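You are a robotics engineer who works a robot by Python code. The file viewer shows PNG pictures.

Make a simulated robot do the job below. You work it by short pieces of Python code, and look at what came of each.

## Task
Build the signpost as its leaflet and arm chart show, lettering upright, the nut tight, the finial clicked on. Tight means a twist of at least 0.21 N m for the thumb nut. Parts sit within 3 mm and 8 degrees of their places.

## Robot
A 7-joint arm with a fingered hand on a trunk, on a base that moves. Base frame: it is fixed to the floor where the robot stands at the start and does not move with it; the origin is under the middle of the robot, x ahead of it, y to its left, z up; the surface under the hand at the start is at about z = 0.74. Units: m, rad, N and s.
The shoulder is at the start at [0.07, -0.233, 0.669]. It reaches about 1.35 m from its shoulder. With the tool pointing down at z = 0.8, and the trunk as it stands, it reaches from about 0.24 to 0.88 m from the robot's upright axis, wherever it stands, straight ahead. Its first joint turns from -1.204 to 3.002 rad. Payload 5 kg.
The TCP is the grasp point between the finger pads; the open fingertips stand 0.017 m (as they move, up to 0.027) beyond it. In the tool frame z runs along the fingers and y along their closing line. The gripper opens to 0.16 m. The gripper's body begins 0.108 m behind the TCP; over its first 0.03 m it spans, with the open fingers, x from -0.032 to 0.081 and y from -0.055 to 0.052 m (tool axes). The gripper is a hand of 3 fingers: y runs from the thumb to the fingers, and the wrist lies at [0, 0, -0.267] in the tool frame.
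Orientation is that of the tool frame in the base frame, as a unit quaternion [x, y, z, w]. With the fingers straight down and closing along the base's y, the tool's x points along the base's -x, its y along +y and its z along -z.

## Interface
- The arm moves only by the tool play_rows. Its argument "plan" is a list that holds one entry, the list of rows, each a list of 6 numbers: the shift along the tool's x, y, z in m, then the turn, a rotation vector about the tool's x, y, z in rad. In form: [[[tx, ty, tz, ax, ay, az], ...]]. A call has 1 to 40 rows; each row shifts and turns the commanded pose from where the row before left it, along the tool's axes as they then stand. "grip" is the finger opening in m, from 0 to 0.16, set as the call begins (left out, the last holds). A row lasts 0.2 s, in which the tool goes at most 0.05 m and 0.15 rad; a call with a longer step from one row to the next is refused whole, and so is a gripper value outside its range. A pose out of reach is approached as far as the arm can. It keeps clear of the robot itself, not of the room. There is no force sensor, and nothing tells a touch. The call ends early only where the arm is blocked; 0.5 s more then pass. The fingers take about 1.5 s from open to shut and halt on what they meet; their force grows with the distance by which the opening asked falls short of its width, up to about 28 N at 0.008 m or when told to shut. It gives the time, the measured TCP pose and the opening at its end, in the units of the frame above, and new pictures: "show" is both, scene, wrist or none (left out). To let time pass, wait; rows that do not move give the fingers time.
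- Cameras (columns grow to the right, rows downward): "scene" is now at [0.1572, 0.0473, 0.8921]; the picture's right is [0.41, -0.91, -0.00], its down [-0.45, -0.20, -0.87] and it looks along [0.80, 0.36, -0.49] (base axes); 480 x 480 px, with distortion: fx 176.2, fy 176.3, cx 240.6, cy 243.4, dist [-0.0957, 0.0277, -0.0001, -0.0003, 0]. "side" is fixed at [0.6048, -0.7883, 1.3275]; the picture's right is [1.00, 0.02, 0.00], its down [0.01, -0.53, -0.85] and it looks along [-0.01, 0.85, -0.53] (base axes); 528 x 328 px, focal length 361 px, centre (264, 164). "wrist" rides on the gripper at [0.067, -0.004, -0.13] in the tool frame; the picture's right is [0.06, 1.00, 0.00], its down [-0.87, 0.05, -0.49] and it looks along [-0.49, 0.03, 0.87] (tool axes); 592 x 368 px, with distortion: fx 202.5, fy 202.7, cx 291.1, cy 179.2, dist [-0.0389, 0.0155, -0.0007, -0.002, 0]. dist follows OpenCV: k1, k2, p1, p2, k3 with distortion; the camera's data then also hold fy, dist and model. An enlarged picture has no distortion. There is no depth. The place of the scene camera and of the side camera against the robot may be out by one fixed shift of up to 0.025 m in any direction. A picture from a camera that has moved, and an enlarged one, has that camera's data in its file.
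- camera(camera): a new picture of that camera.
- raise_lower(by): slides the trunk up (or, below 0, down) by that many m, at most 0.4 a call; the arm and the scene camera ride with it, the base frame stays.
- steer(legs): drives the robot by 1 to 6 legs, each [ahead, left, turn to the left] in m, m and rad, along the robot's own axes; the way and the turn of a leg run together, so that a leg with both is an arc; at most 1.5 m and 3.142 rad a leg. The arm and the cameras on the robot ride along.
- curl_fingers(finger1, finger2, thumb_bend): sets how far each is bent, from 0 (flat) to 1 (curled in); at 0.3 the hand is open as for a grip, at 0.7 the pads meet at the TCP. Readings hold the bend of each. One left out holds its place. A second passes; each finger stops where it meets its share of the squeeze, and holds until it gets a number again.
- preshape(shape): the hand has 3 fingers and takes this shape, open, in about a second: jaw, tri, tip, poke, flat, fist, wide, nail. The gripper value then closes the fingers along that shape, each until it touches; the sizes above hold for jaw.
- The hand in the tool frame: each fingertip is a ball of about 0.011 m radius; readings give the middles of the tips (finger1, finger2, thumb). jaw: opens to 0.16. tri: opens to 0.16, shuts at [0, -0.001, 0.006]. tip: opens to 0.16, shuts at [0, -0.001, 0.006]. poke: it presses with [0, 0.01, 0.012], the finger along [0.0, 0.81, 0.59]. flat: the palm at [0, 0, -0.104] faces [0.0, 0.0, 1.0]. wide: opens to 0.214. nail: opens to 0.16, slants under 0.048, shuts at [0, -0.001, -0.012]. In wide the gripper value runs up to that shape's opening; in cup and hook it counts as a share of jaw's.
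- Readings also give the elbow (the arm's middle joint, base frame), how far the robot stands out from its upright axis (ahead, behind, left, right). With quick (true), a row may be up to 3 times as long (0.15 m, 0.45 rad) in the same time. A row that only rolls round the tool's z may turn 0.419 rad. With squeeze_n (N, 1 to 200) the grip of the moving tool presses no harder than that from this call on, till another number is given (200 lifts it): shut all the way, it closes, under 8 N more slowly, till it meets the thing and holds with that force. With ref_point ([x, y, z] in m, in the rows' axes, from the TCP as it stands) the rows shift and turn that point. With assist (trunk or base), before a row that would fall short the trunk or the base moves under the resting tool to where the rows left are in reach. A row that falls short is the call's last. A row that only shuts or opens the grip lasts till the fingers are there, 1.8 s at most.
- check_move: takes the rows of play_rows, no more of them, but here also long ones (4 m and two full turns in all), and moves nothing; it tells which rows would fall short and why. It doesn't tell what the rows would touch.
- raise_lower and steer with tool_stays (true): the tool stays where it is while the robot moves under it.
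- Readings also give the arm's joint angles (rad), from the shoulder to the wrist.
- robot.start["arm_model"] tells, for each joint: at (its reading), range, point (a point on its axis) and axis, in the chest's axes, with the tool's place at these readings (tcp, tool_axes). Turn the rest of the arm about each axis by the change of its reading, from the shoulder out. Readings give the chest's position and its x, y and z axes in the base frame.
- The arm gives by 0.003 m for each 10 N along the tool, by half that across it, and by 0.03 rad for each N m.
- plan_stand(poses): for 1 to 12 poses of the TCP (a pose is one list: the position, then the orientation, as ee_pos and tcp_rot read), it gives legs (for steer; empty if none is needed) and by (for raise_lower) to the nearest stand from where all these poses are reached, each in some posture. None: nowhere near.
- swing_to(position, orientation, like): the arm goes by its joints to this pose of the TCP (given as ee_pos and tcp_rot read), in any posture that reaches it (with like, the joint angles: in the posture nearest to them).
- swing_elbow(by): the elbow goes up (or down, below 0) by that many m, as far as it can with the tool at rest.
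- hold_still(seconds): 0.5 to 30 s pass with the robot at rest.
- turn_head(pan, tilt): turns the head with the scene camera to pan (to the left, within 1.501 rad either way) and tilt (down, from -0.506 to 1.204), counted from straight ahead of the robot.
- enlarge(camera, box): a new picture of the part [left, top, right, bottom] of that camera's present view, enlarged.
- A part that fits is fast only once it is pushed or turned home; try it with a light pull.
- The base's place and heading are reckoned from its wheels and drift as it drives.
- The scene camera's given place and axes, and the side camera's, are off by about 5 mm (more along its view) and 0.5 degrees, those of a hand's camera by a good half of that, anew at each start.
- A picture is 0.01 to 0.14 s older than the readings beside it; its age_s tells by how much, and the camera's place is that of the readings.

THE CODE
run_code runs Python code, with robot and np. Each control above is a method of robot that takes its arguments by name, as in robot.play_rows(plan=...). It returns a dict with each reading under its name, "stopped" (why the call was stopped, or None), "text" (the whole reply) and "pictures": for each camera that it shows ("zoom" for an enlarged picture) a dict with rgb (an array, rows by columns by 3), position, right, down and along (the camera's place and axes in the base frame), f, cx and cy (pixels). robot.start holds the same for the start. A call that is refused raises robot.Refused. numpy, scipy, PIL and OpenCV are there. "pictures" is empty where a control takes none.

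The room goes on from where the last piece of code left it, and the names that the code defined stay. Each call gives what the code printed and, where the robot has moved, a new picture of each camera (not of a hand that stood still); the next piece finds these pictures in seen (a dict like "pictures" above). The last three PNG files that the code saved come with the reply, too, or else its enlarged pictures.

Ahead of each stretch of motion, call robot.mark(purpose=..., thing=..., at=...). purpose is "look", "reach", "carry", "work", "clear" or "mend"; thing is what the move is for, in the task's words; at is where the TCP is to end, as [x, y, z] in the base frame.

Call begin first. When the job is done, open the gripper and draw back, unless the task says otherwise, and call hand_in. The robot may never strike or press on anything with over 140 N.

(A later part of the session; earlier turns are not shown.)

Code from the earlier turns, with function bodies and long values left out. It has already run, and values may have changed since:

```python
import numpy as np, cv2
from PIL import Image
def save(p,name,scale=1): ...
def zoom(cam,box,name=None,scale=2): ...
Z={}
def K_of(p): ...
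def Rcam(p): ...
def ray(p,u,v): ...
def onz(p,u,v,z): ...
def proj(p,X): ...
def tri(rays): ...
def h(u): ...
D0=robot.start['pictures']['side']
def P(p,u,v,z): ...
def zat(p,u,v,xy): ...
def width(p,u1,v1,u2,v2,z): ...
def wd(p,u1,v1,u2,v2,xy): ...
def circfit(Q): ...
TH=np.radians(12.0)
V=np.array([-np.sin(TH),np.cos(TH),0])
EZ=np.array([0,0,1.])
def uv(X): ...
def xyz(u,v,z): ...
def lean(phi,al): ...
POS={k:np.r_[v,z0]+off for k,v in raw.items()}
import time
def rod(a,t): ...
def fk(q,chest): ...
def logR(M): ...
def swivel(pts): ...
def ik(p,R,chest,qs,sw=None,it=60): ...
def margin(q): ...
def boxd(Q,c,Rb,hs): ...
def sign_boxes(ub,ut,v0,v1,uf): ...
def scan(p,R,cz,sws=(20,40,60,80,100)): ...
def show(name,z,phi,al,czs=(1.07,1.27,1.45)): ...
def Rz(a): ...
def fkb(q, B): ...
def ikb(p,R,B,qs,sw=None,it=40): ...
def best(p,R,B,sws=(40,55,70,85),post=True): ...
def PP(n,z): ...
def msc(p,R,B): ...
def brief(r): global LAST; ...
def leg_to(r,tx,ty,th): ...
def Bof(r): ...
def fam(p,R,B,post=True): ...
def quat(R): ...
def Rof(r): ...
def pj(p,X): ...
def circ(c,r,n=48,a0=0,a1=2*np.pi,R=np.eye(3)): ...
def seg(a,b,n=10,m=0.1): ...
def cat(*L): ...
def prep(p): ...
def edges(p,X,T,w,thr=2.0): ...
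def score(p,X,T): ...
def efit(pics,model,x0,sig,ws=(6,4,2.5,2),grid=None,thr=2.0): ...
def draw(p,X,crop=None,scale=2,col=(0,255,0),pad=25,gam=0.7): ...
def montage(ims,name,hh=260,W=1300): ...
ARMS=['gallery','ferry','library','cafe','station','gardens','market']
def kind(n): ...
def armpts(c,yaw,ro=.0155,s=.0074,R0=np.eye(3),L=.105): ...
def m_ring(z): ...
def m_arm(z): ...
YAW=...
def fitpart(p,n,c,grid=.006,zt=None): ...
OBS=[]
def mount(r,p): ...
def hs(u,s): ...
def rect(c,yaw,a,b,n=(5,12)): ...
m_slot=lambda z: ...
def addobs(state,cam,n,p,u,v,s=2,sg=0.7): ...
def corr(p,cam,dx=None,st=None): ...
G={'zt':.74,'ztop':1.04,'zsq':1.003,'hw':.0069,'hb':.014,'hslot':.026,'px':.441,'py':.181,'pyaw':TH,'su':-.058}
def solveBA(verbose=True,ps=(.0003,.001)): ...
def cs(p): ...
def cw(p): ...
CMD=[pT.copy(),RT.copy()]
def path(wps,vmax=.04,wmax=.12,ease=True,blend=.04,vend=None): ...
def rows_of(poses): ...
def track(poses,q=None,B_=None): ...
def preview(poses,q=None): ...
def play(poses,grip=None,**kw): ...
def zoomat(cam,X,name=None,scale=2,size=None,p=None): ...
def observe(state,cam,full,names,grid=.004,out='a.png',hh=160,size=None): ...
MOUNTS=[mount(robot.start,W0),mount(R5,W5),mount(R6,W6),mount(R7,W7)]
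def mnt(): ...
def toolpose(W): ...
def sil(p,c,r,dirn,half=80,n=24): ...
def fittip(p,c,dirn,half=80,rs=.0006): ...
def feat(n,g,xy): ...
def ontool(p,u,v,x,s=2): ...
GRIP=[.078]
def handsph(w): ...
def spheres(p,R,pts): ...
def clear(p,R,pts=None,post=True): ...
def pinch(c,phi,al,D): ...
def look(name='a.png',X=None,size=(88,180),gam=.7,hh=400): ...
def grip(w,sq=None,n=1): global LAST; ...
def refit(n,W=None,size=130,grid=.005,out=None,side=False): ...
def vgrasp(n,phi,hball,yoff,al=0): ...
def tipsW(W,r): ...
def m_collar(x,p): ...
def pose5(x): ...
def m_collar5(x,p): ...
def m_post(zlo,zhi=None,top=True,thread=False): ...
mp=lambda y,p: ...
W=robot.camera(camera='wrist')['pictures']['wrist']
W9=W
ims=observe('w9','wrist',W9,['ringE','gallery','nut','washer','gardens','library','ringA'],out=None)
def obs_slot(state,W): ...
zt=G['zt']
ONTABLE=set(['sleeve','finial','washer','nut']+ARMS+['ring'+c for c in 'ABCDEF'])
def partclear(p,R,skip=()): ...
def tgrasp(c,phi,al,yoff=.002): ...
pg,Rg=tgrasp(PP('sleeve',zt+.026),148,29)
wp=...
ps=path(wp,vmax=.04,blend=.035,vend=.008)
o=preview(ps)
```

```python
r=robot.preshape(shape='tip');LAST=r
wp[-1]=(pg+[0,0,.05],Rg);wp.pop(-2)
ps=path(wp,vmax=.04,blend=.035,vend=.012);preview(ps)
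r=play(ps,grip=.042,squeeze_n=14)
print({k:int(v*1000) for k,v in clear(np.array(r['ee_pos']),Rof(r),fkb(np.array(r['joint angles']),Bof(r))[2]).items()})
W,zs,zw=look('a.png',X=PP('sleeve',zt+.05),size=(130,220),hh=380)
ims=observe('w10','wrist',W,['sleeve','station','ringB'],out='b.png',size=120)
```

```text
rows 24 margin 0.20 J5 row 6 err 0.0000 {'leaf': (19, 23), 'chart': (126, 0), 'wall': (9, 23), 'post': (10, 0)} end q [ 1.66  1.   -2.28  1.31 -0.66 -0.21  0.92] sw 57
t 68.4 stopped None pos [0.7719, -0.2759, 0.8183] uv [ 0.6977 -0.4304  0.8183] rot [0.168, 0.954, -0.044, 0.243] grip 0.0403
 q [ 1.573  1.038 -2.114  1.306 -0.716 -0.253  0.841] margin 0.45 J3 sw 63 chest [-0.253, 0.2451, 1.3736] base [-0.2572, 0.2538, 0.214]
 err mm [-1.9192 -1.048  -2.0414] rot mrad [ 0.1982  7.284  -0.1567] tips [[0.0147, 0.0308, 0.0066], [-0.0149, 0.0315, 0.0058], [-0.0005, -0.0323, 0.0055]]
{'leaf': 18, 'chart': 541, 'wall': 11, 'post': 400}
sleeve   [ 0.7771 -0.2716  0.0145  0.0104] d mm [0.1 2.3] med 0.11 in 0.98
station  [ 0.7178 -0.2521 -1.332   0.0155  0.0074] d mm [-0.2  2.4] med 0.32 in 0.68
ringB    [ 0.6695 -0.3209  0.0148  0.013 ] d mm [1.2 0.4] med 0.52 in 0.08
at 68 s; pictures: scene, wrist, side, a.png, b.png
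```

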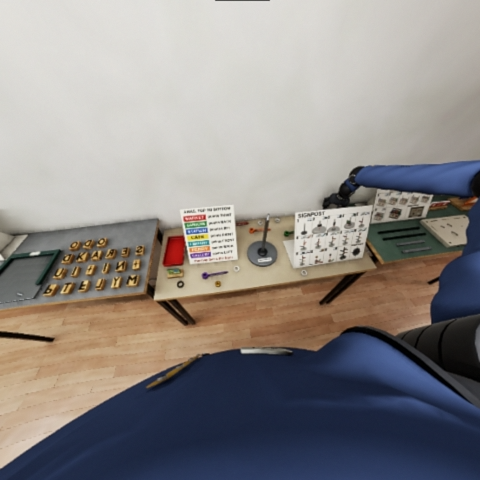

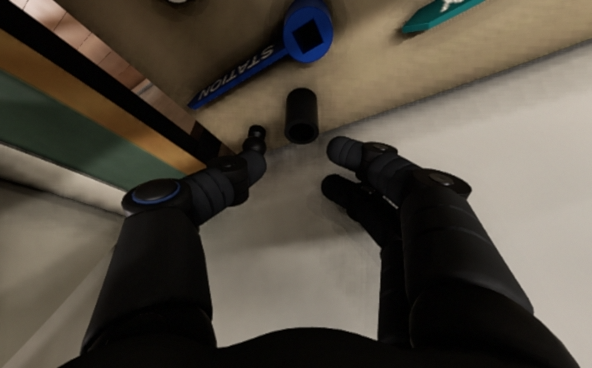

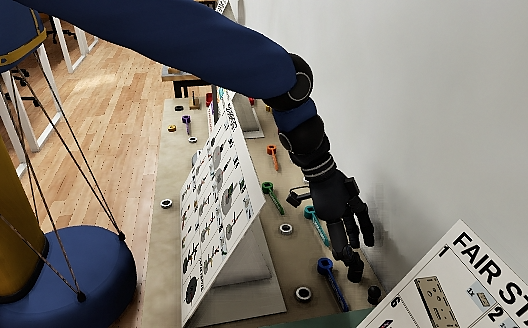

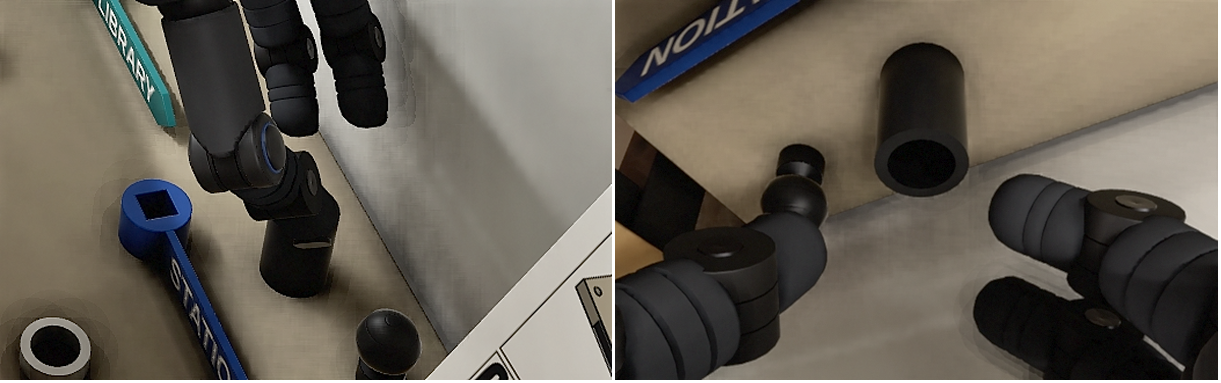

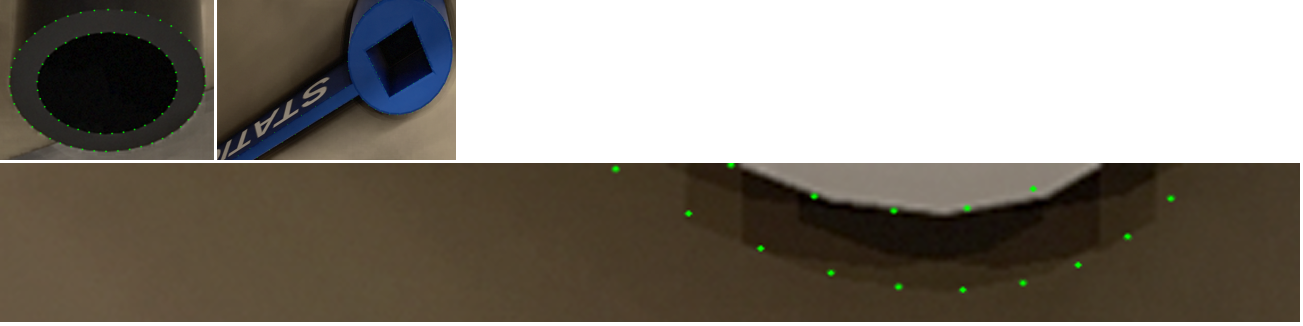

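```python
ERR=toolpose(W)[0]-CMD[0];print(ERR)
POS['sleeve'][:2]=[.7771,-.2716]
pg,Rg=tgrasp(PP('sleeve',zt+.026),148,29)
r=play(path([(pg-ERR,Rg)],vmax=.02,vend=.008))
r=grip(0.0,14)
W,zs,zw=look('a.png',X=PP('sleeve',zt+.03),size=(110,200),hh=330)
robot.mark(purpose='carry',thing='sleeve',at=[float(x) for x in PP('post',.797)])
r=play(path([(CMD[0]+[0,0,.05],CMD[1])],vmax=.02,vend=.02))
W,zs,zw=look('b.png',X=PP('sleeve',zt+.07),size=(110,200),hh=330)
```

```text
[-0.0016  0.0003 -0.0013]
t 70.3 stopped None pos [0.7744, -0.2724, 0.7707] uv [ 0.7008 -0.4275  0.7707] rot [0.168, 0.954, -0.044, 0.243] grip 0.0403
 q [ 1.491  1.004 -2.101  1.244 -0.653 -0.248  0.834] margin 0.46 J3 sw 61 chest [-0.2528, 0.2452, 1.3736] base [-0.2572, 0.2538, 0.214]
 err mm [-1.0654  0.471  -0.9137] rot mrad [ 0.1982  7.284  -0.1567] tips [[0.0147, 0.0308, 0.0066], [-0.0149, 0.0315, 0.0058], [-0.0005, -0.0323, 0.0055]]
grip 0.0179 t 71.6 bend [0.64, 0.66, 0.66] tips [[0.0153, 0.0229, 0.007], [-0.0146, 0.0185, 0.0064], [0.0001, -0.0199, 0.0049]] err [-0.9654  0.471  -0.8137]
t 72.8 stopped None pos [0.7756, -0.2729, 0.8219] uv [ 0.7019 -0.4282  0.8219] rot [0.167, 0.954, -0.044, 0.244] grip 0.0179
 q [ 1.562  1.038 -2.091  1.3   -0.724 -0.257  0.833] margin 0.47 J3 sw 64 chest [-0.2532, 0.2451, 1.3735] base [-0.2572, 0.2538, 0.214]
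 err mm [ 0.1346 -0.029   0.2863] rot mrad [-0.6314  5.463   1.8377] tips [[0.0153, 0.0229, 0.007], [-0.0149, 0.0188, 0.0058], [-0.0001, -0.0193, 0.0048]]
at 73 s; pictures: scene, wrist, side, a.png, b.png
```

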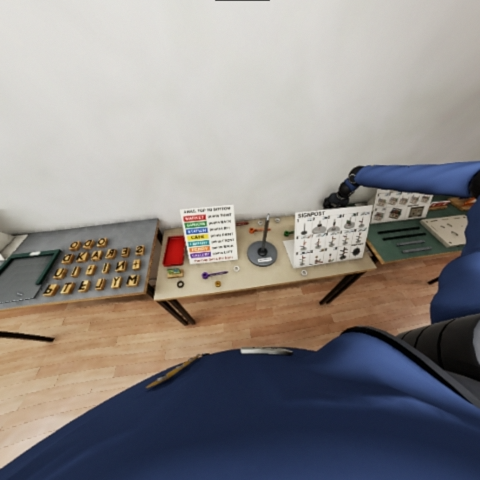

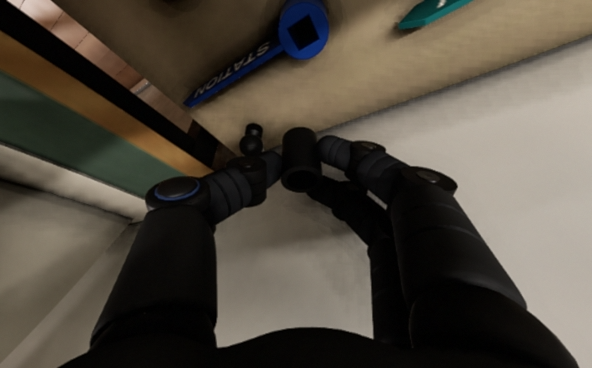

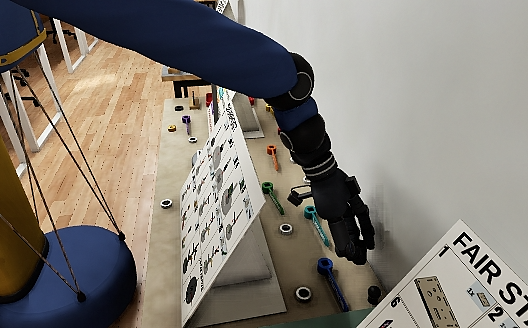

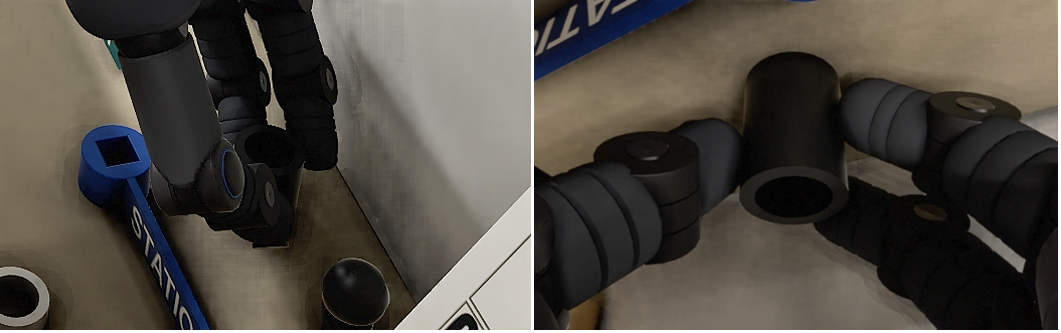

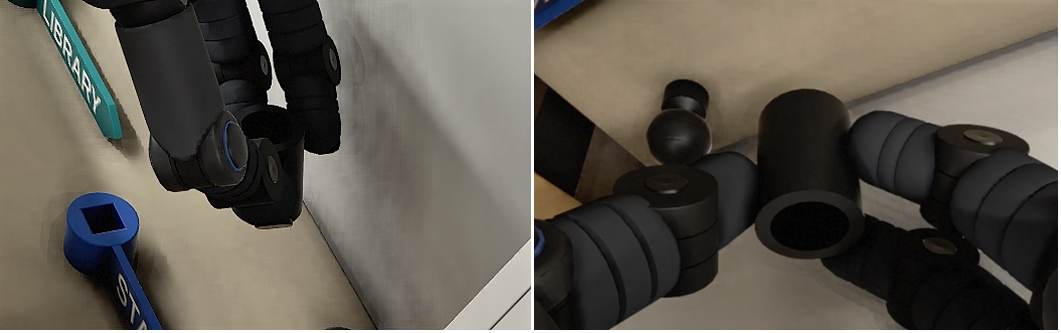

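```python
def m_cyl(ro,ri,H):
    def m(x,p):
        c,R=pose5(x);d=R.T@(p['position']-c);a=np.arctan2(d[1],d[0]);b=np.arccos(min(ro/np.hypot(d[0],d[1]),1))
        L=[circ(c+R@[0,0,H],ro,40,R=R),circ(c+R@[0,0,H],ri,32,R=R),circ(c,ro,18,a-b*.9,a+b*.9,R=R)]
        if H>.015:
            for s in(1,-1):k=ro*np.array([np.cos(a+s*b),np.sin(a+s*b),0]);L.append(seg(c+R@k,c+R@(k+[0,0,H]),14))
        return cat(*L)
    return m
m_sleeve=m_cyl(.01445,.0103,.04)
tp,tR=toolpose(W);c0=tp+tR@[0,.002,.0055]-[0,0,.026]
pw=cw(zoomat('wrist',c0+[0,0,.022],p=cw(W),size=120))
x,q=efit([pw],m_sleeve,[*c0,0,0],[.003,.003,.003,.05,.05],ws=(12,8,5,3,2),grid=.003,thr=1.2);print(x,q,'in tool',tR.T@(x[:3]-tp),'tilt deg',np.degrees(x[3:]))
montage([draw(p,m_sleeve(x,p)[0],True,pad=10,gam=.4,scale=2) for p in(pw,cs(zs))],'b.png',hh=400,W=1500)
```

```text
[ 0.7815 -0.2698  0.7898 -0.043  -0.0009] (0.8750202123778394, 0.5169491525423728) in tool [0.0113 0.0034 0.0306] tilt deg [-2.4631 -0.049 ]
at 73 s; pictures: b.png
```

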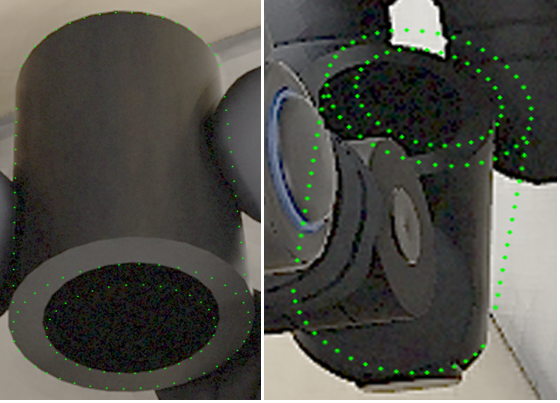

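```python
rng=np.random.default_rng(0)
def mfit(pics,model,x0,sig,n=14,ws=(10,6,4,2.5,2),thr=1.2,spread=.7):
    x0=np.array(x0,float);sig=np.array(sig,float)
    C=[x0]+[x0+rng.normal(size=len(x0))*sig*spread for _ in range(400)]
    sc=[sum(score(p,*model(c,p)) for p in pics) for c in C];bs=None
    for i in [0]+list(np.argsort(sc)[::-1][:n-1]):
        x,q=efit(pics,model,C[i],sig*2,ws=ws,thr=thr)
        s=q[1]-0.005*np.sum(((x-x0)/sig)**2)
        if bs is None or s>bs[2]:bs=(x,q,s)
    return bs[0],bs[1]
t=time.time()
x,q=mfit([pw],m_sleeve,[*c0,0,0],[.003,.003,.003,.06,.06]);print(x,q,'in tool',tR.T@(x[:3]-tp),'tilt deg',np.degrees(x[3:]),time.time()-t)
montage([draw(p,m_sleeve(x,p)[0],True,pad=10,gam=.4,scale=2) for p in(pw,cs(zs))],'b.png',hh=400,W=1500)
```

```text
[ 0.7809 -0.2696  0.7919 -0.0723 -0.1144] (0.2683034322292419, 0.8728813559322034) in tool [0.0109 0.0033 0.0285] tilt deg [-4.1408 -6.5563] 4.378112077713013
at 73 s; pictures: b.png
```

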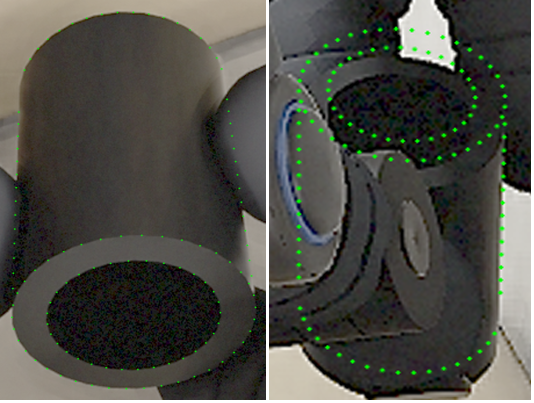

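```python
zs2=cs(zoomat('side',tp,p=cs(D0),size=88));T=tipsW(W,r)
Xs=np.vstack([sil(zs2,T[i],.0103 if i<2 else .0115,-EZ,180,24)[0] for i in range(3)])
x2,q2=mfit([pw,zs2],m_sleeve,x,[.002,.002,.002,.03,.03],n=8);print(x2,q2,np.degrees(x2[3:]))
print(tp,r['ee_pos'],W['age_s'])
montage([draw(zs2,Xs,True,pad=14,gam=.4,scale=3),draw(zs2,m_sleeve(x2,zs2)[0],True,pad=14,gam=.4,scale=3),draw(pw,m_sleeve(x2,pw)[0],True,pad=10,gam=.4,scale=2)],'b.png',hh=440,W=1500)
```

```text
[ 0.7808 -0.2696  0.7919 -0.0724 -0.1145] (0.4280102623471533, 0.6440677966101694) [-4.1509 -6.5575]
[ 0.7759 -0.2713  0.8221] [0.7756, -0.2729, 0.8219] 0.102
at 73 s; pictures: b.png
```

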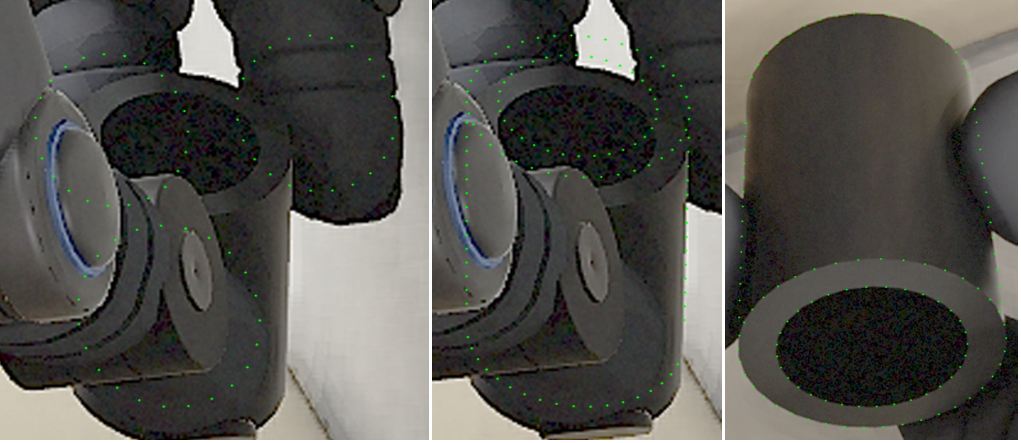

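```python
def held_from(x,tp,tR):
    c,R=pose5(x);return tR.T@(c-tp),tR.T@R[:,2]
hc,ha=held_from(x,tp,tR);print(hc,ha,'angle',np.degrees(np.arccos(-ha[2])))
def upright(ha,phi):
    """tool rotation with held axis ha straight up and the tool's x toward phi"""
    xx=np.array([1.,0,0])-ha*ha[0];xx/=np.linalg.norm(xx);A=np.array([xx,np.cross(ha,xx),ha]).T
    l=np.array([np.cos(np.radians(phi)+TH),np.sin(np.radians(phi)+TH),0]);return np.array([l,np.cross(EZ,l),EZ]).T@A.T
Rp=upright(ha,200);GRIP[0]=.02
for zb in(1.05,.95,.9,.87,.85,.8,.77):
    p=PP('post',zb)-Rp@hc;q,e=ikb(p,Rp,Bof(LAST),LAST['joint angles'],np.radians(64));S=spheres(p,Rp,None)
    d=np.hypot(np.linalg.norm((S[:,:3]-POS['post'])[:,:2],axis=1),np.maximum(S[:,2]-1.044,0))-.009-S[:,3]
    print(zb,np.round(d*1000).astype(int)[[1,7,13,8,9,11,18,19,20,24,25,26,27,28,29,33,34,35]],np.round(q,2))
```

```text
[0.0109 0.0033 0.0285] [-0.3618  0.0277 -0.9319] angle 21.274308675196334
1.05 [ 42  48  44  86 122 103 129 149 128 156 173 156 172 156 172 187 220 248] [ 2.21  0.84 -2.29  2.28 -0.91 -0.12  0.98]
0.95 [ 18  13  15  21  33  22  42  60  38  59  75  57  74  57  74  96 129 156] [ 1.99  0.84 -2.27  2.24 -0.86 -0.29  0.91]
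0.9 [ 18  13  15  21  15  17  16  29   9  15  30  11  27  10  27  57  87 114] [ 1.88  0.85 -2.26  2.21 -0.83 -0.36  0.86]
0.87 [18 13 15 21 15 17 15 22  8  7 12  0  7 -2  6 39 66 90] [ 1.82  0.85 -2.25  2.18 -0.8  -0.4   0.82]
0.85 [18 13 15 21 15 17 15 22  8  7 11  0  5 -2  4 32 54 76] [ 1.77  0.85 -2.24  2.17 -0.78 -0.42  0.8 ]
0.8 [18 13 15 21 15 17 15 22  8  7 11  0  5 -2  4 29 40 51] [ 1.66  0.84 -2.22  2.12 -0.74 -0.47  0.73]
0.77 [18 13 15 21 15 17 15 22  8  7 11  0  5 -2  4 29 40 45] [ 1.6   0.84 -2.2   2.08 -0.7  -0.5   0.69]
at 73 s; pictures: none, as the robot has not moved
```

```python
Rp=upright(ha,190)
ph=PP('post',1.052)-Rp@hc
wp=[(xyz(.695,-.42,1.02),CMD[1]),(xyz(.60,-.22,1.105),upright(ha,168)),(ph+[0,0,.015],Rp),(ph,Rp)]
ps=path(wp,vmax=.04,blend=.035,vend=.007);o=preview(ps)
print([int(1000*(p+R@hc)[2]) for p,R in ps])
r=play(ps)
W,zs,zw=look('a.png',X=PP('post',1.05),size=(88,200),hh=400)
```

```text
rows 23 margin 0.21 J5 row 12 err 0.0001 {'leaf': (24, 0), 'chart': (175, 22), 'wall': (12, 0), 'post': (21, 22)} end q [ 1.95  0.9  -1.93  2.29 -1.21 -0.19  1.18] sw 78
[808, 843, 882, 921, 960, 991, 1006, 1020, 1034, 1048, 1062, 1073, 1073, 1072, 1071, 1070, 1069, 1069, 1068, 1067, 1063, 1056, 1052]
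t 78.3 stopped None pos [0.4468, 0.1744, 1.0821] uv [0.4733 0.0777 1.0821] rot [-0.191, 0.964, 0.049, 0.177] grip 0.0174
 q [ 1.948  0.901 -1.92   2.286 -1.218 -0.192  1.176] margin 0.23 J4 sw 78 chest [-0.254, 0.2457, 1.3727] base [-0.2572, 0.2538, 0.214]
 err mm [ 0.8428 -0.7366 -0.2906] rot mrad [-1.404   1.3124  1.5455] tips [[0.0153, 0.0229, 0.007], [-0.0146, 0.0178, 0.0063], [-0.0001, -0.0193, 0.0048]]
at 78 s; pictures: scene, wrist, side, a.png
```

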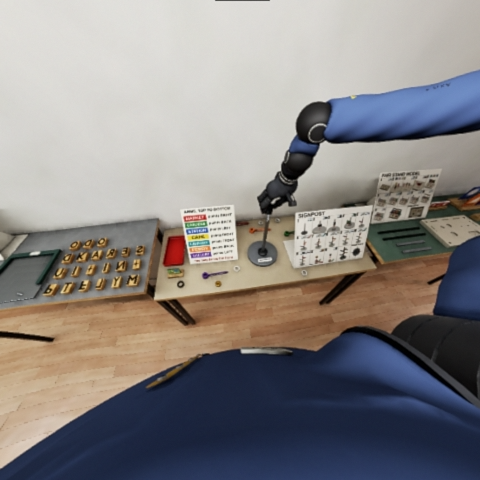

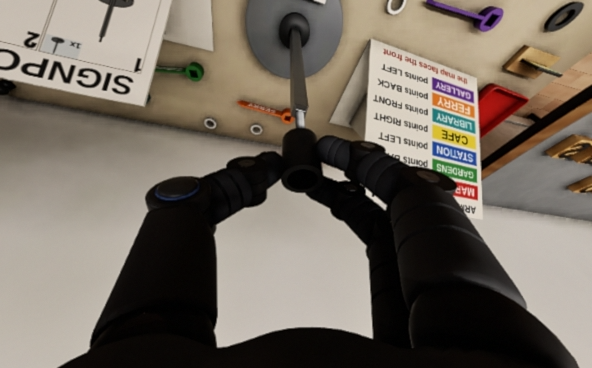

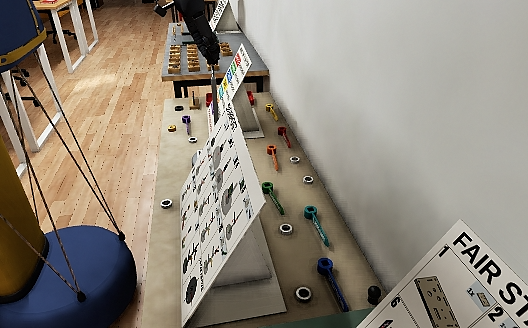

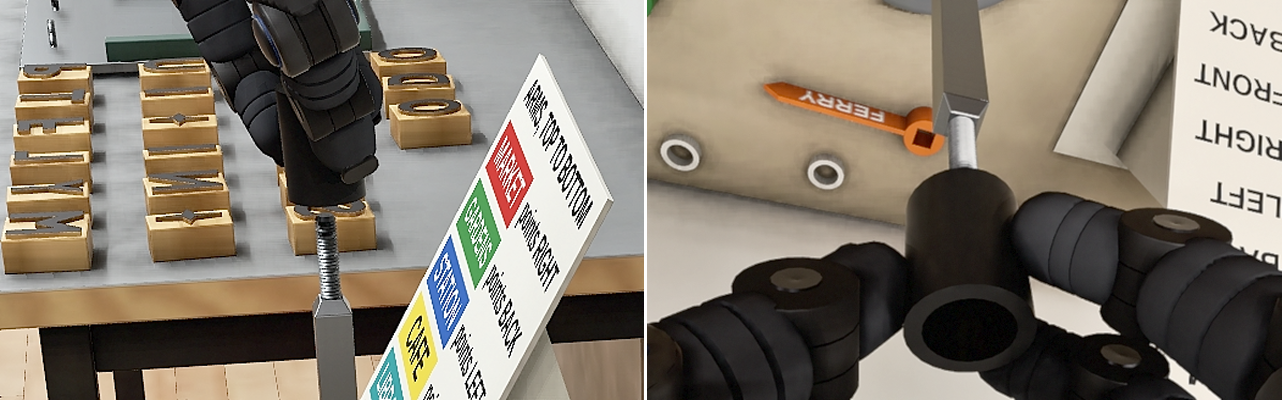

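```python
def m_post2(c,p,zlo,top=False,yaw=None,zth=None,zhi=None):
    R=Rz(G['pyaw'] if yaw is None else yaw);hw=.0068;L=[];d=(p['position']-c)*[1,1,0];d/=np.linalg.norm(d);zs=G['zsq']
    K=[R@np.array([a*hw,b*hw,0]) for a,b in((1,1),(-1,1),(-1,-1),(1,-1))];far=int(np.argmin([k@d for k in K]))
    for i,k in enumerate(K):
        if i!=far and zlo<(zhi or zs)-.004:L.append(seg(c+k+zlo*EZ,c+k+(zhi or zs)*EZ,16,.03))
        j=(i+1)%4
        if far not in(i,j) and zhi is None and zlo<zs:L.append(seg(c+k+zs*EZ,c+K[j]+zs*EZ,6,.15))
    if top:L.append(circ(c+G['ztop']*EZ,.003,20))
    if zth:
        n=np.cross(EZ,d)
        for s in(1,-1):L.append(seg(c+s*.0037*n+zth[0]*EZ,c+s*.0037*n+zth[1]*EZ,10,.03))
    return cat(*L)
def hover(W,mpart,x0,sig,size=150,aimz=1.04,zlo=.95,wopt={},sopt={},out='b.png',n=6):
    pw=cw(zoomat('wrist',PP('post',aimz),p=cw(W),size=size));ps_=cs(zoomat('side',PP('post',aimz),p=cs(D0)));k=len(x0)
    def mod(y,p,which=(1,1)):
        L=[]
        if which[0]:L.append(mpart(y[:k],p))
        if which[1]:L.append(m_post2(y[k:k+3],p,zlo,**(wopt if p is pw else sopt)))
        X,T=cat(*L)
        if p is ps_:X=X+y[k+3]*p['right']+y[k+4]*p['down']
        return X,T
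    a,_=mfit([pw],mpart,x0,sig,n=n)
    c=np.r_[POS['post'][:2],0]
    b,_=mfit([pw],lambda y,p:m_post2(np.r_[y,0],p,zlo,**wopt),c[:2],[.001,.001],n=3,ws=(6,3,2))
    s,_=mfit([ps_],lambda y,p:m_post2(np.r_[b,0]+y[0]*p['right']+y[1]*p['down'],p,zlo,**sopt),[0,0],[.001,.001],n=3,ws=(4,3,2))
    y,q=efit([pw,ps_],mod,np.r_[a,b,0,s],np.r_[sig,.002,.002,.001,.002,.002],ws=(3,2.5,2,1.5),thr=1.2)
    tp,tR=toolpose(W)
    print('part',y[:k],'tilt',np.degrees(y[3:5]),'| post',y[k:k+3],'| side shift',y[k+3:]*1000,q);print(' part-post mm',(y[:2]-y[k:k+2])*1000,'(wrist only',(a[:2]-b)*1000,np.degrees(a[3:]),') toolerr',(tp-CMD[0])*1000)
    if out: montage([draw(p,mod(y,p)[0],True,pad=10,gam=.5,scale=2) for p in(pw,ps_)],out,hh=480,W=1500)
    return y[:k],y[k:k+3]
tp,tR=toolpose(W);c0=tp+tR@hc
x,pc_=hover(W,m_sleeve,[*c0,0,0],[.001,.001,.001,.02,.02],size=170,aimz=1.05,wopt=dict(zth=(1.016,1.028)),sopt=dict(zth=(1.016,1.04)))
```

```text
part [ 0.4463  0.1793  1.0532  0.0122 -0.038 ] tilt [ 0.7017 -2.1759] | post [0.4448 0.1796 0.001 ] | side shift [-0.3197  1.4175] (0.4083633885931166, 0.6590909090909091)
 part-post mm [ 1.5033 -0.3702] (wrist only [ 0.9462 -0.691 ] [ 0.6699 -2.1544] ) toolerr [ 0.7213 -0.3391  1.1974]
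at 78 s; pictures: b.png
```

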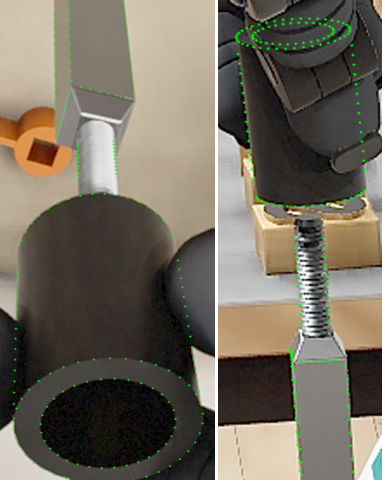

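```python
def corrected(x,pc_,W,yaw=0):
    """commanded pose that puts the held part upright over the post, and the part's foot in the tool frame"""
    tp,tR=toolpose(W);c,Rq=pose5(x);dR=Rz(yaw)@Rq.T;hc=tR.T@(c-tp);R=dR@CMD[1];foot=CMD[0]+CMD[1]@hc+np.r_[pc_[:2]-c[:2],0]
    dz=(c[2]-pc_[2])-foot[2]   # true foot height minus commanded
    return R,hc,foot,dz
R1,hc,foot,dz=corrected(x,pc_,W);print(hc,foot,dz)
at=lambda z,R,hc=hc:(np.r_[foot[:2],z-dz]-R@hc,R)
ps=path([at(1.035,R1),at(.955,R1)],vmax=.015,blend=.005,vend=.015);preview(ps)
r=play(ps)
gc=hc+R1.T@[0,0,.024];l=np.array([np.cos(np.radians(190)+TH),np.sin(np.radians(190)+TH),0]);R2=rod(np.cross(EZ,l),np.radians(8.5))@R1
ps=path([at(.90+.024,R2,gc)],vmax=.012,wmax=.05,vend=.012);preview(ps);print(np.degrees(np.arccos(-R2[2,2])))
r=play(ps,squeeze_n=5)
W,zs,zw=look('a.png',X=PP('post',.98),size=(110,260),hh=400)
```

```text
[0.0098 0.0034 0.0289] [0.4441 0.18   1.052 ] 0.00020708894267018607
rows 8 margin 0.24 J4 row 0 err 0.0001 {'leaf': (72, 7), 'chart': (139, 7), 'wall': (255, 0), 'post': (4, 3)} end q [ 1.8   0.88 -1.98  2.23 -1.13 -0.31  1.12] sw 75
t 80.4 stopped None pos [0.4462, 0.1759, 0.9844] uv [0.473  0.0793 0.9844] rot [-0.189, 0.968, 0.047, 0.16] grip 0.0179
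 q [ 1.808  0.878 -1.986  2.236 -1.126 -0.316  1.119] margin 0.28 J4 sw 75 chest [-0.2535, 0.2457, 1.3722] base [-0.2572, 0.2538, 0.214]
 err mm [ 0.5926  0.0212 -0.7685] rot mrad [ 0.7838 -3.0468 -2.8604] tips [[0.0148, 0.0219, 0.006], [-0.0157, 0.0171, 0.0061], [-0.0001, -0.0193, 0.0048]]
rows 6 margin 0.25 J4 row 5 err 0.0000 {'leaf': (59, 5), 'chart': (125, 5), 'wall': (255, 0), 'post': (4, 5)} end q [ 1.68  0.92 -2.02  2.26 -0.97 -0.58  1.02] sw 73
27.48856557926318
t 82.0 stopped None pos [0.4432, 0.1752, 0.931] uv [0.4699 0.0792 0.931 ] rot [-0.187, 0.953, 0.06, 0.229] grip 0.0173
 q [ 1.695  0.916 -2.028  2.267 -0.977 -0.581  1.028] margin 0.25 J4 sw 73 chest [-0.2531, 0.2454, 1.372] base [-0.2572, 0.2538, 0.214]
 err mm [-1.5347 -0.3262  0.9163] rot mrad [-1.0109  1.2638 -3.4539] tips [[0.0148, 0.0219, 0.006], [-0.0151, 0.0195, 0.0061], [0.001, -0.0197, 0.0051]]
at 82 s; pictures: scene, wrist, side, a.png
```

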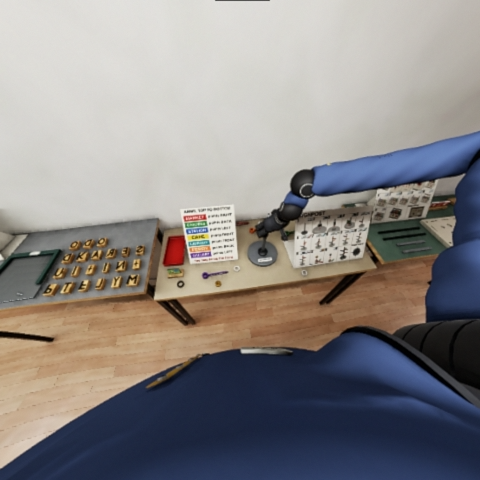

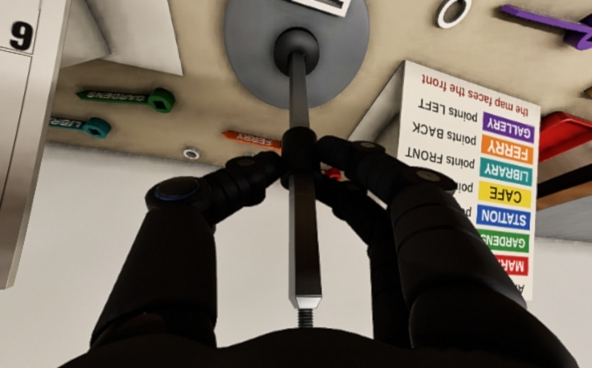

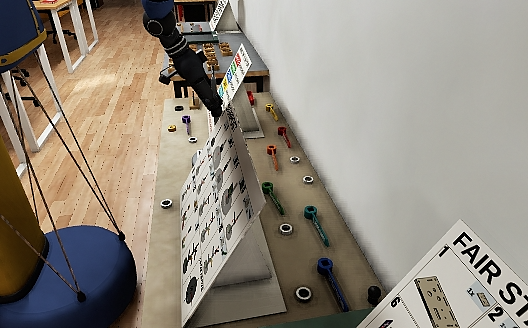

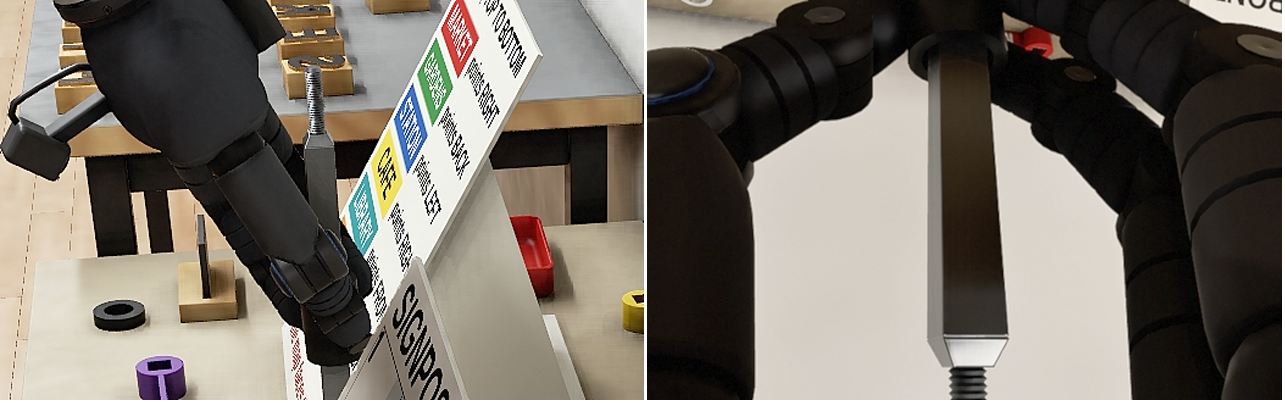

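```python
def postcheck():
    ps_=cs(zoomat('side',PP('post',1.02),p=cs(D0)))
    s,q=mfit([ps_],lambda y,p:m_post2(np.r_[POS['post'][:2],0]+y[0]*p['right']+y[1]*p['down'],p,.98,zth=(1.016,1.04)),[0,0],[.001,.001],n=3,ws=(4,3,2));print('post in side view mm',s*1000,q);return s
postcheck()
ps=path([at(.7705+.024,R2,gc)],vmax=.02,vend=.004);preview(ps)
r=play(ps);postcheck()
W=robot.camera(camera='wrist')['pictures']['wrist'];MOUNTS.append(mount(LAST,W))
a=zoomat('wrist',PP('post',.775),p=cw(W),size=220);b=zoomat('scene',PP('post',.8))
montage([draw(a,np.zeros((1,3)),gam=.5),draw(b,np.zeros((1,3)),gam=.6)],'a.png',hh=400,W=1500)
```

```text
post in side view mm [0.3055 0.3746] (0.5048804763299282, 0.725)
rows 10 margin 0.25 J4 row 0 err 0.0001 {'leaf': (53, 3), 'chart': (93, 9), 'wall': (256, 0), 'post': (4, 0)} end q [ 1.47  0.89 -2.07  2.13 -0.73 -0.71  0.8 ] sw 70
t 84.3 stopped None pos [0.4434, 0.1759, 0.8033] uv [0.4703 0.0799 0.8033] rot [-0.187, 0.953, 0.061, 0.23] grip 0.0184
 q [ 1.487  0.887 -2.093  2.131 -0.716 -0.71   0.805] margin 0.38 J4 sw 69 chest [-0.2552, 0.2463, 1.3766] base [-0.2572, 0.2538, 0.214]
 err mm [-1.3347  0.3738  2.7163] rot mrad [ 1.2727 -0.2652 -3.115 ] tips [[0.0148, 0.0214, 0.0064], [-0.0151, 0.0195, 0.0061], [-0.0003, -0.021, 0.0043]]
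post in side view mm [-0.0396  0.4642] (0.8261496402287505, 0.675)
at 84 s; pictures: scene, wrist, side, a.png
```

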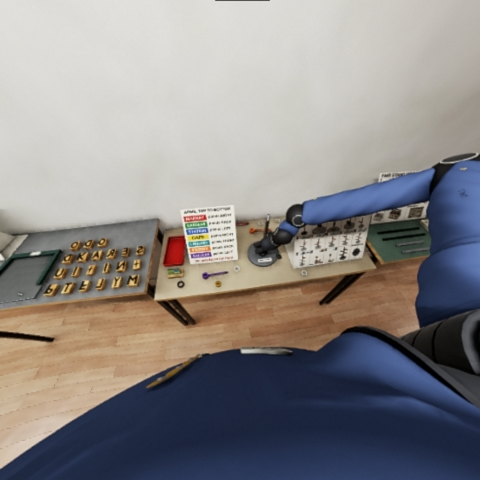

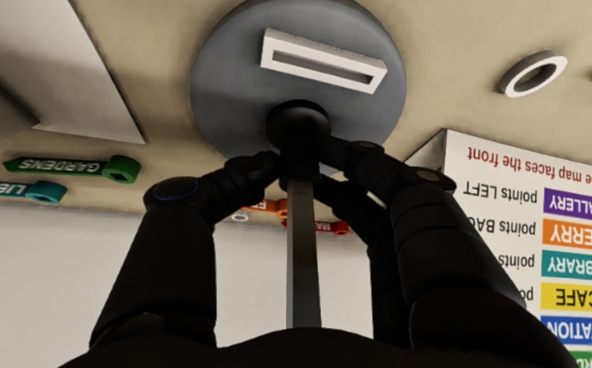

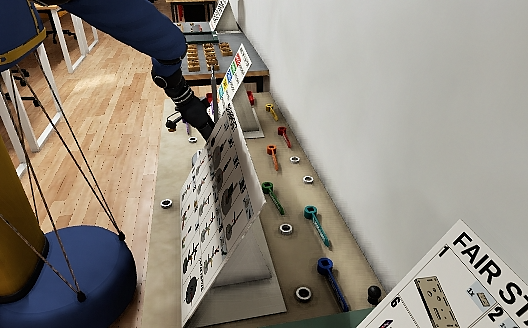

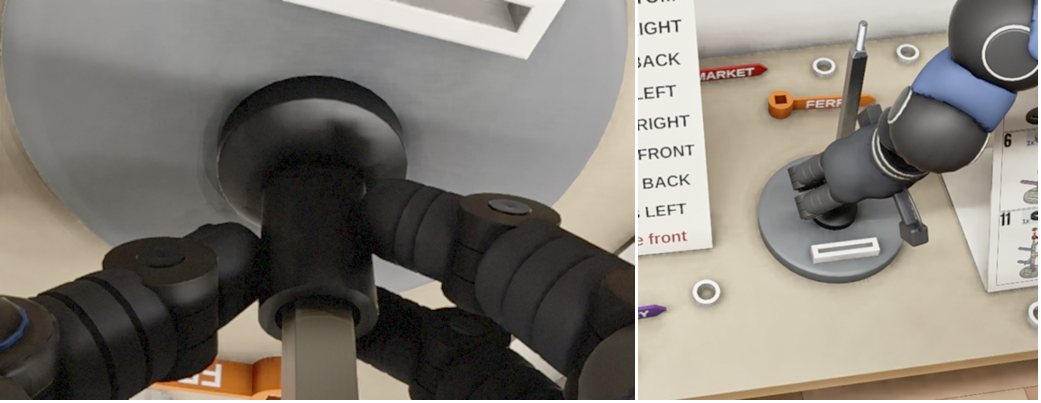

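```python
ONTABLE-={'sleeve'}
_,xs=obs_slot(None,W)
pm=cw(Z['w0_wash']);p5=cw(Z['w5b']);pS=cs(Z['top_s'])
a=tri([ray(pS,h(279),h(526)),ray(p5,417,209)]);b=tri([ray(pS,h(279),h(467)),ray(p5,488,208)]);print(uv(a[0]),a[1],uv(b[0]),b[1])
POS['map']=(a[0]+b[0])/2*[1,1,0]+[0,0,zt];YAW['map']=np.arctan2(*(b[0]-a[0])[1::-1])-np.pi/2;print(uv(POS['map']),np.degrees(YAW['map']))
GRIP[0]=.014
def sleeveclear(p,R):
    S=spheres(p,R,None);d=np.linalg.norm((S[:,:3]-POS['post'])[:,:2],axis=1)
    return int(1000*min((np.hypot(np.maximum(d-.0145,0),np.maximum(S[:,2]-.81,0))-S[:,3]).min(),(np.hypot(np.maximum(d-.027,0),np.maximum(S[:,2]-.767,0))-S[:,3]).min()))
SL=feat('slot',G,None)
for al in(25,30,35,40,45):
    for nm,c in(('map',POS['map']+[0,0,.038]),('slot',np.r_[SL[:2],.7925])):
        p,R=tgrasp(c+.012*V,90,al,0)
        for sw in(45,60,80):
            q,e=ikb(p,R,Bof(LAST),[1.6,.3,-2.2,1.5,-1.2,-.3,3],np.radians(sw))
            print(al,nm,sw,{k:int(v*1000) for k,v in clear(p,R,fkb(q,Bof(LAST))[2]).items()},sleeveclear(p,R),np.round(q,2),'%.2f %.4f'%(margin(q).min(),e))
```

```text
slot [0.3894 0.1704 0.206  0.0091 0.0365 0.0024 0.0304] 11.801799916189529 (0.12996606816191586, 0.625) d [0.0021 0.0032]
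[0.4099 0.5301 0.7928] [np.float64(8.382560533528825e-05), np.float64(8.382560533549273e-05)] [0.4114 0.5912 0.7914] [np.float64(0.00023871024263974548), np.float64(0.00023871024263972387)]
[0.4106 0.5607 0.7395] 10.594742886482585
25 map 45 {'leaf': 544, 'chart': 70, 'wall': 277, 'post': 400} 440 [ 1.62 -0.58 -2.38  1.15 -1.26  0.43 -3.03] -0.18 0.0000
25 map 60 {'leaf': 488, 'chart': 70, 'wall': 277, 'post': 342} 440 [ 1.51 -0.51 -2.2   1.09 -1.45  0.24 -3.13] -0.13 0.0000
25 map 80 {'leaf': 426, 'chart': 70, 'wall': 277, 'post': 276} 440 [ 1.35 -0.44 -1.95  1.02 -1.66 -0.05  3.08] -0.20 0.0000
25 slot 45 {'leaf': 131, 'chart': 79, 'wall': 266, 'post': 1} 1 [ 1.75  0.2  -2.46  1.93 -1.15 -0.07 -3.07] -0.07 0.0000
25 slot 60 {'leaf': 131, 'chart': 79, 'wall': 269, 'post': 1} 1 [ 1.62  0.33 -2.23  1.91 -1.38 -0.17 -3.12] -0.12 0.0000
25 slot 80 {'leaf': 131, 'chart': 79, 'wall': 255, 'post': 1} 1 [ 1.38  0.45 -1.89  1.88 -1.69 -0.32  3.12] -0.22 0.0001
30 map 45 {'leaf': 554, 'chart': 71, 'wall': 277, 'post': 407} 440 [ 1.56 -0.64 -2.41  1.03 -1.38  0.46 -3.12] -0.24 0.0000
30 map 60 {'leaf': 506, 'chart': 71, 'wall': 277, 'post': 356} 440 [ 1.46 -0.57 -2.23  0.96 -1.55  0.25  3.08] -0.17 0.0000
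30 map 80 {'leaf': 455, 'chart': 71, 'wall': 277, 'post': 303} 440 [ 1.32 -0.51 -1.97  0.88 -1.74 -0.07  3.02] -0.27 0.0000
30 slot 45 {'leaf': 132, 'chart': 73, 'wall': 261, 'post': 2} 2 [ 1.73  0.15 -2.45  1.9  -1.23 -0.05 -3.04] -0.04 0.0000
30 slot 60 {'leaf': 132, 'chart': 73, 'wall': 268, 'post': 2} 2 [ 1.59  0.28 -2.24  1.87 -1.46 -0.15 -3.09] -0.09 0.0000
30 slot 80 {'leaf': 132, 'chart': 73, 'wall': 256, 'post': 2} 2 [ 1.37  0.39 -1.9   1.84 -1.77 -0.32 -3.12] -0.30 0.0000
35 map 45 {'leaf': 565, 'chart': 71, 'wall': 277, 'post': 415} 441 [ 1.48 -0.7  -2.46  0.87 -1.51  0.48  3.04] -0.30 0.0000
35 map 60 {'leaf': 526, 'chart': 71, 'wall': 277, 'post': 375} 441 [ 1.39 -0.64 -2.27  0.8  -1.66  0.24  2.98] -0.24 0.0000
35 map 80 {'leaf': 490, 'chart': 71, 'wall': 277, 'post': 337} 441 [ 1.27 -0.59 -2.    0.7  -1.81 -0.1   2.95] -0.34 0.0000
35 slot 45 {'leaf': 132, 'chart': 67, 'wall': 257, 'post': 3} 3 [ 1.7   0.09 -2.45  1.86 -1.31 -0.02 -3.02] -0.01 0.0001
35 slot 60 {'leaf': 132, 'chart': 67, 'wall': 263, 'post': 3} 3 [ 1.57  0.22 -2.24  1.83 -1.54 -0.14 -3.06] -0.07 0.0000
35 slot 80 {'leaf': 132, 'chart': 67, 'wall': 256, 'post': 3} 3 [ 1.35  0.34 -1.92  1.79 -1.84 -0.31 -3.08] -0.38 0.0000
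40 map 45 {'leaf': 579, 'chart': 72, 'wall': 277, 'post': 428} 442 [ 1.36 -0.77 -2.55  0.65 -1.66  0.46  2.88] -0.37 0.0000
40 map 60 {'leaf': 555, 'chart': 72, 'wall': 277, 'post': 404} 442 [ 1.29 -0.73 -2.34  0.56 -1.77  0.2   2.84] -0.32 0.0000
40 map 80 {'leaf': 539, 'chart': 72, 'wall': 274, 'post': 387} 442 [ 1.19 -0.69 -2.05  0.45 -1.87 -0.15  2.83] -0.40 0.0000
40 slot 45 {'leaf': 133, 'chart': 61, 'wall': 255, 'post': 5} 4 [ 1.67  0.04 -2.46  1.81 -1.38  0.01 -3.  ] 0.00 0.0000
40 slot 60 {'leaf': 133, 'chart': 61, 'wall': 259, 'post': 5} 4 [ 1.54  0.17 -2.25  1.78 -1.61 -0.12 -3.04] -0.14 0.0000
40 slot 80 {'leaf': 133, 'chart': 61, 'wall': 257, 'post': 5} 4 [ 1.33  0.28 -1.93  1.74 -1.92 -0.31 -3.04] -0.45 0.0000
45 map 45 {'leaf': 608, 'chart': 73, 'wall': 277, 'post': 460} 443 [ 1.07 -0.87 -2.77  0.17 -1.85  0.38  2.56] -0.47 0.0109
45 map 60 {'leaf': 608, 'chart': 73, 'wall': 277, 'post': 460} 443 [ 1.   -0.88 -2.56 -0.   -1.9   0.1   2.52] -0.48 0.0354
45 map 80 {'leaf': 572, 'chart': 73, 'wall': 277, 'post': 422} 443 [ 1.16 -0.78 -2.52  0.34 -1.87  0.24  2.68] -0.41 0.6119
45 slot 45 {'leaf': 133, 'chart': 54, 'wall': 255, 'post': 6} 4 [ 1.64 -0.   -2.46  1.76 -1.46  0.03 -3.  ] 0.01 0.0000
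45 slot 60 {'leaf': 133, 'chart': 54, 'wall': 258, 'post': 6} 4 [ 1.51  0.12 -2.26  1.73 -1.68 -0.11 -3.03] -0.22 0.0000
45 slot 80 {'leaf': 133, 'chart': 54, 'wall': 257, 'post': 6} 4 [ 1.31  0.23 -1.95  1.68 -1.99 -0.3  -3.02] -0.52 0.0000
at 84 s; pictures: 242_zoom.png
```

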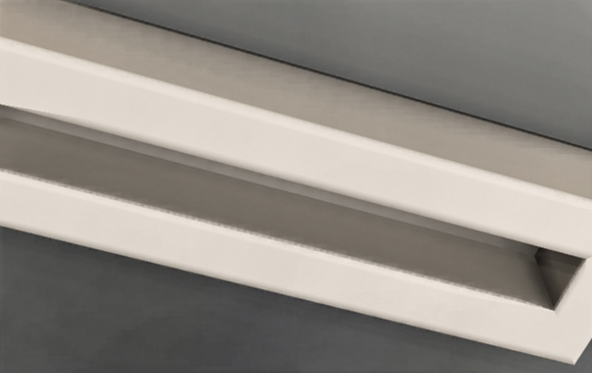

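```python
for al in(-30,-35,-40,-45):
    for nm,c,dz_ in(('map',POS['map']+[0,0,.038],0),('slot',np.r_[SL[:2],.7925],0)):
        p,R=tgrasp(c-.012*V,90,al,0)
        for sw in(50,62,75):
            q,e=ikb(p,R,Bof(LAST),[1.6,.3,-2.2,1.5,-.7,-.3,2],np.radians(sw))
            print(al,nm,sw,{k:int(v*1000) for k,v in clear(p,R,fkb(q,Bof(LAST))[2]).items()},sleeveclear(p,R),np.round(q,2),'%.2f %.4f'%(margin(q).min(),e))
Image.fromarray(np.zeros((8,8,3),np.uint8)).save('a.png')
```

```text
-30 map 50 {'leaf': 319, 'chart': 24, 'wall': 255, 'post': 178} 336 [ 1.66  0.04 -2.37  1.78 -0.25 -0.11 -3.07] -0.07 0.0000
-30 map 62 {'leaf': 273, 'chart': 24, 'wall': 257, 'post': 146} 336 [ 1.55  0.13 -2.2   1.77 -0.42 -0.13  3.11] -0.10 0.0001
-30 map 75 {'leaf': 216, 'chart': 24, 'wall': 269, 'post': 106} 336 [ 1.42  0.21 -2.01  1.76 -0.6  -0.18  3.  ] 0.01 0.0000
-30 slot 50 {'leaf': 19, 'chart': 132, 'wall': 274, 'post': 2} 2 [ 1.76  0.88 -2.52  1.98 -0.35  0.14  2.53] 0.05 0.0000
-30 slot 62 {'leaf': 19, 'chart': 132, 'wall': 274, 'post': 2} 2 [ 1.59  0.99 -2.23  1.97 -0.56  0.11  2.45] 0.34 0.0000
-30 slot 75 {'leaf': 19, 'chart': 132, 'wall': 274, 'post': 2} 2 [ 1.3   1.06 -1.83  1.96 -0.77  0.06  2.38] 0.55 0.0000
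-35 map 50 {'leaf': 291, 'chart': 21, 'wall': 255, 'post': 150} 312 [ 1.64  0.08 -2.38  1.79 -0.15 -0.12 -3.13] -0.13 0.0000
-35 map 62 {'leaf': 248, 'chart': 21, 'wall': 260, 'post': 120} 312 [ 1.53  0.17 -2.21  1.78 -0.32 -0.14  3.05] -0.05 0.0001
-35 map 75 {'leaf': 196, 'chart': 21, 'wall': 272, 'post': 84} 312 [ 1.4   0.25 -2.02  1.78 -0.5  -0.18  2.94] 0.07 0.0000
-35 slot 50 {'leaf': 7, 'chart': 133, 'wall': 274, 'post': 3} 2 [ 1.74  0.92 -2.51  1.95 -0.29  0.2   2.49] 0.05 0.0001
-35 slot 62 {'leaf': 7, 'chart': 133, 'wall': 274, 'post': 3} 2 [ 1.55  1.03 -2.21  1.95 -0.5   0.18  2.41] 0.36 0.0001
-35 slot 75 {'leaf': 7, 'chart': 133, 'wall': 274, 'post': 3} 2 [ 1.25  1.09 -1.79  1.94 -0.72  0.13  2.33] 0.58 0.0000
-40 map 50 {'leaf': 263, 'chart': 17, 'wall': 256, 'post': 121} 289 [ 1.61  0.12 -2.4   1.79 -0.05 -0.12  3.09] -0.09 0.0000
-40 map 62 {'leaf': 222, 'chart': 17, 'wall': 264, 'post': 93} 289 [ 1.5   0.21 -2.23  1.79 -0.22 -0.13  2.99] 0.02 0.0000
-40 map 75 {'leaf': 176, 'chart': 17, 'wall': 274, 'post': 62} 289 [ 1.37  0.29 -2.03  1.78 -0.4  -0.16  2.87] 0.13 0.0000
-40 slot 50 {'leaf': -3, 'chart': 134, 'wall': 274, 'post': 4} 3 [ 1.7   0.96 -2.5   1.93 -0.23  0.28  2.45] 0.07 0.0000
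-40 slot 62 {'leaf': -3, 'chart': 134, 'wall': 274, 'post': 4} 3 [ 1.5   1.06 -2.18  1.92 -0.45  0.25  2.37] 0.38 0.0000
-40 slot 75 {'leaf': -3, 'chart': 134, 'wall': 274, 'post': 4} 3 [ 1.19  1.11 -1.74  1.91 -0.67  0.21  2.28] 0.61 0.0000
-45 map 50 {'leaf': 234, 'chart': 14, 'wall': 258, 'post': 93} 266 [ 1.58  0.15 -2.41  1.79  0.05 -0.11  3.03] -0.03 0.0000
-45 map 62 {'leaf': 197, 'chart': 14, 'wall': 270, 'post': 66} 266 [ 1.47  0.25 -2.24  1.79 -0.12 -0.11  2.93] 0.08 0.0000
-45 map 75 {'leaf': 156, 'chart': 14, 'wall': 276, 'post': 43} 266 [ 1.34  0.33 -2.03  1.78 -0.3  -0.13  2.81] 0.19 0.0000
-45 slot 50 {'leaf': -15, 'chart': 135, 'wall': 274, 'post': 6} 4 [ 1.66  0.98 -2.48  1.89 -0.18  0.35  2.43] 0.09 0.0000
-45 slot 62 {'leaf': -15, 'chart': 135, 'wall': 274, 'post': 6} 4 [ 1.45  1.08 -2.15  1.89 -0.4   0.33  2.34] 0.42 0.0000
-45 slot 75 {'leaf': -15, 'chart': 135, 'wall': 274, 'post': 6} 4 [ 1.12  1.13 -1.69  1.88 -0.63  0.29  2.25] 0.64 0.0000
at 84 s; pictures: a.png
```

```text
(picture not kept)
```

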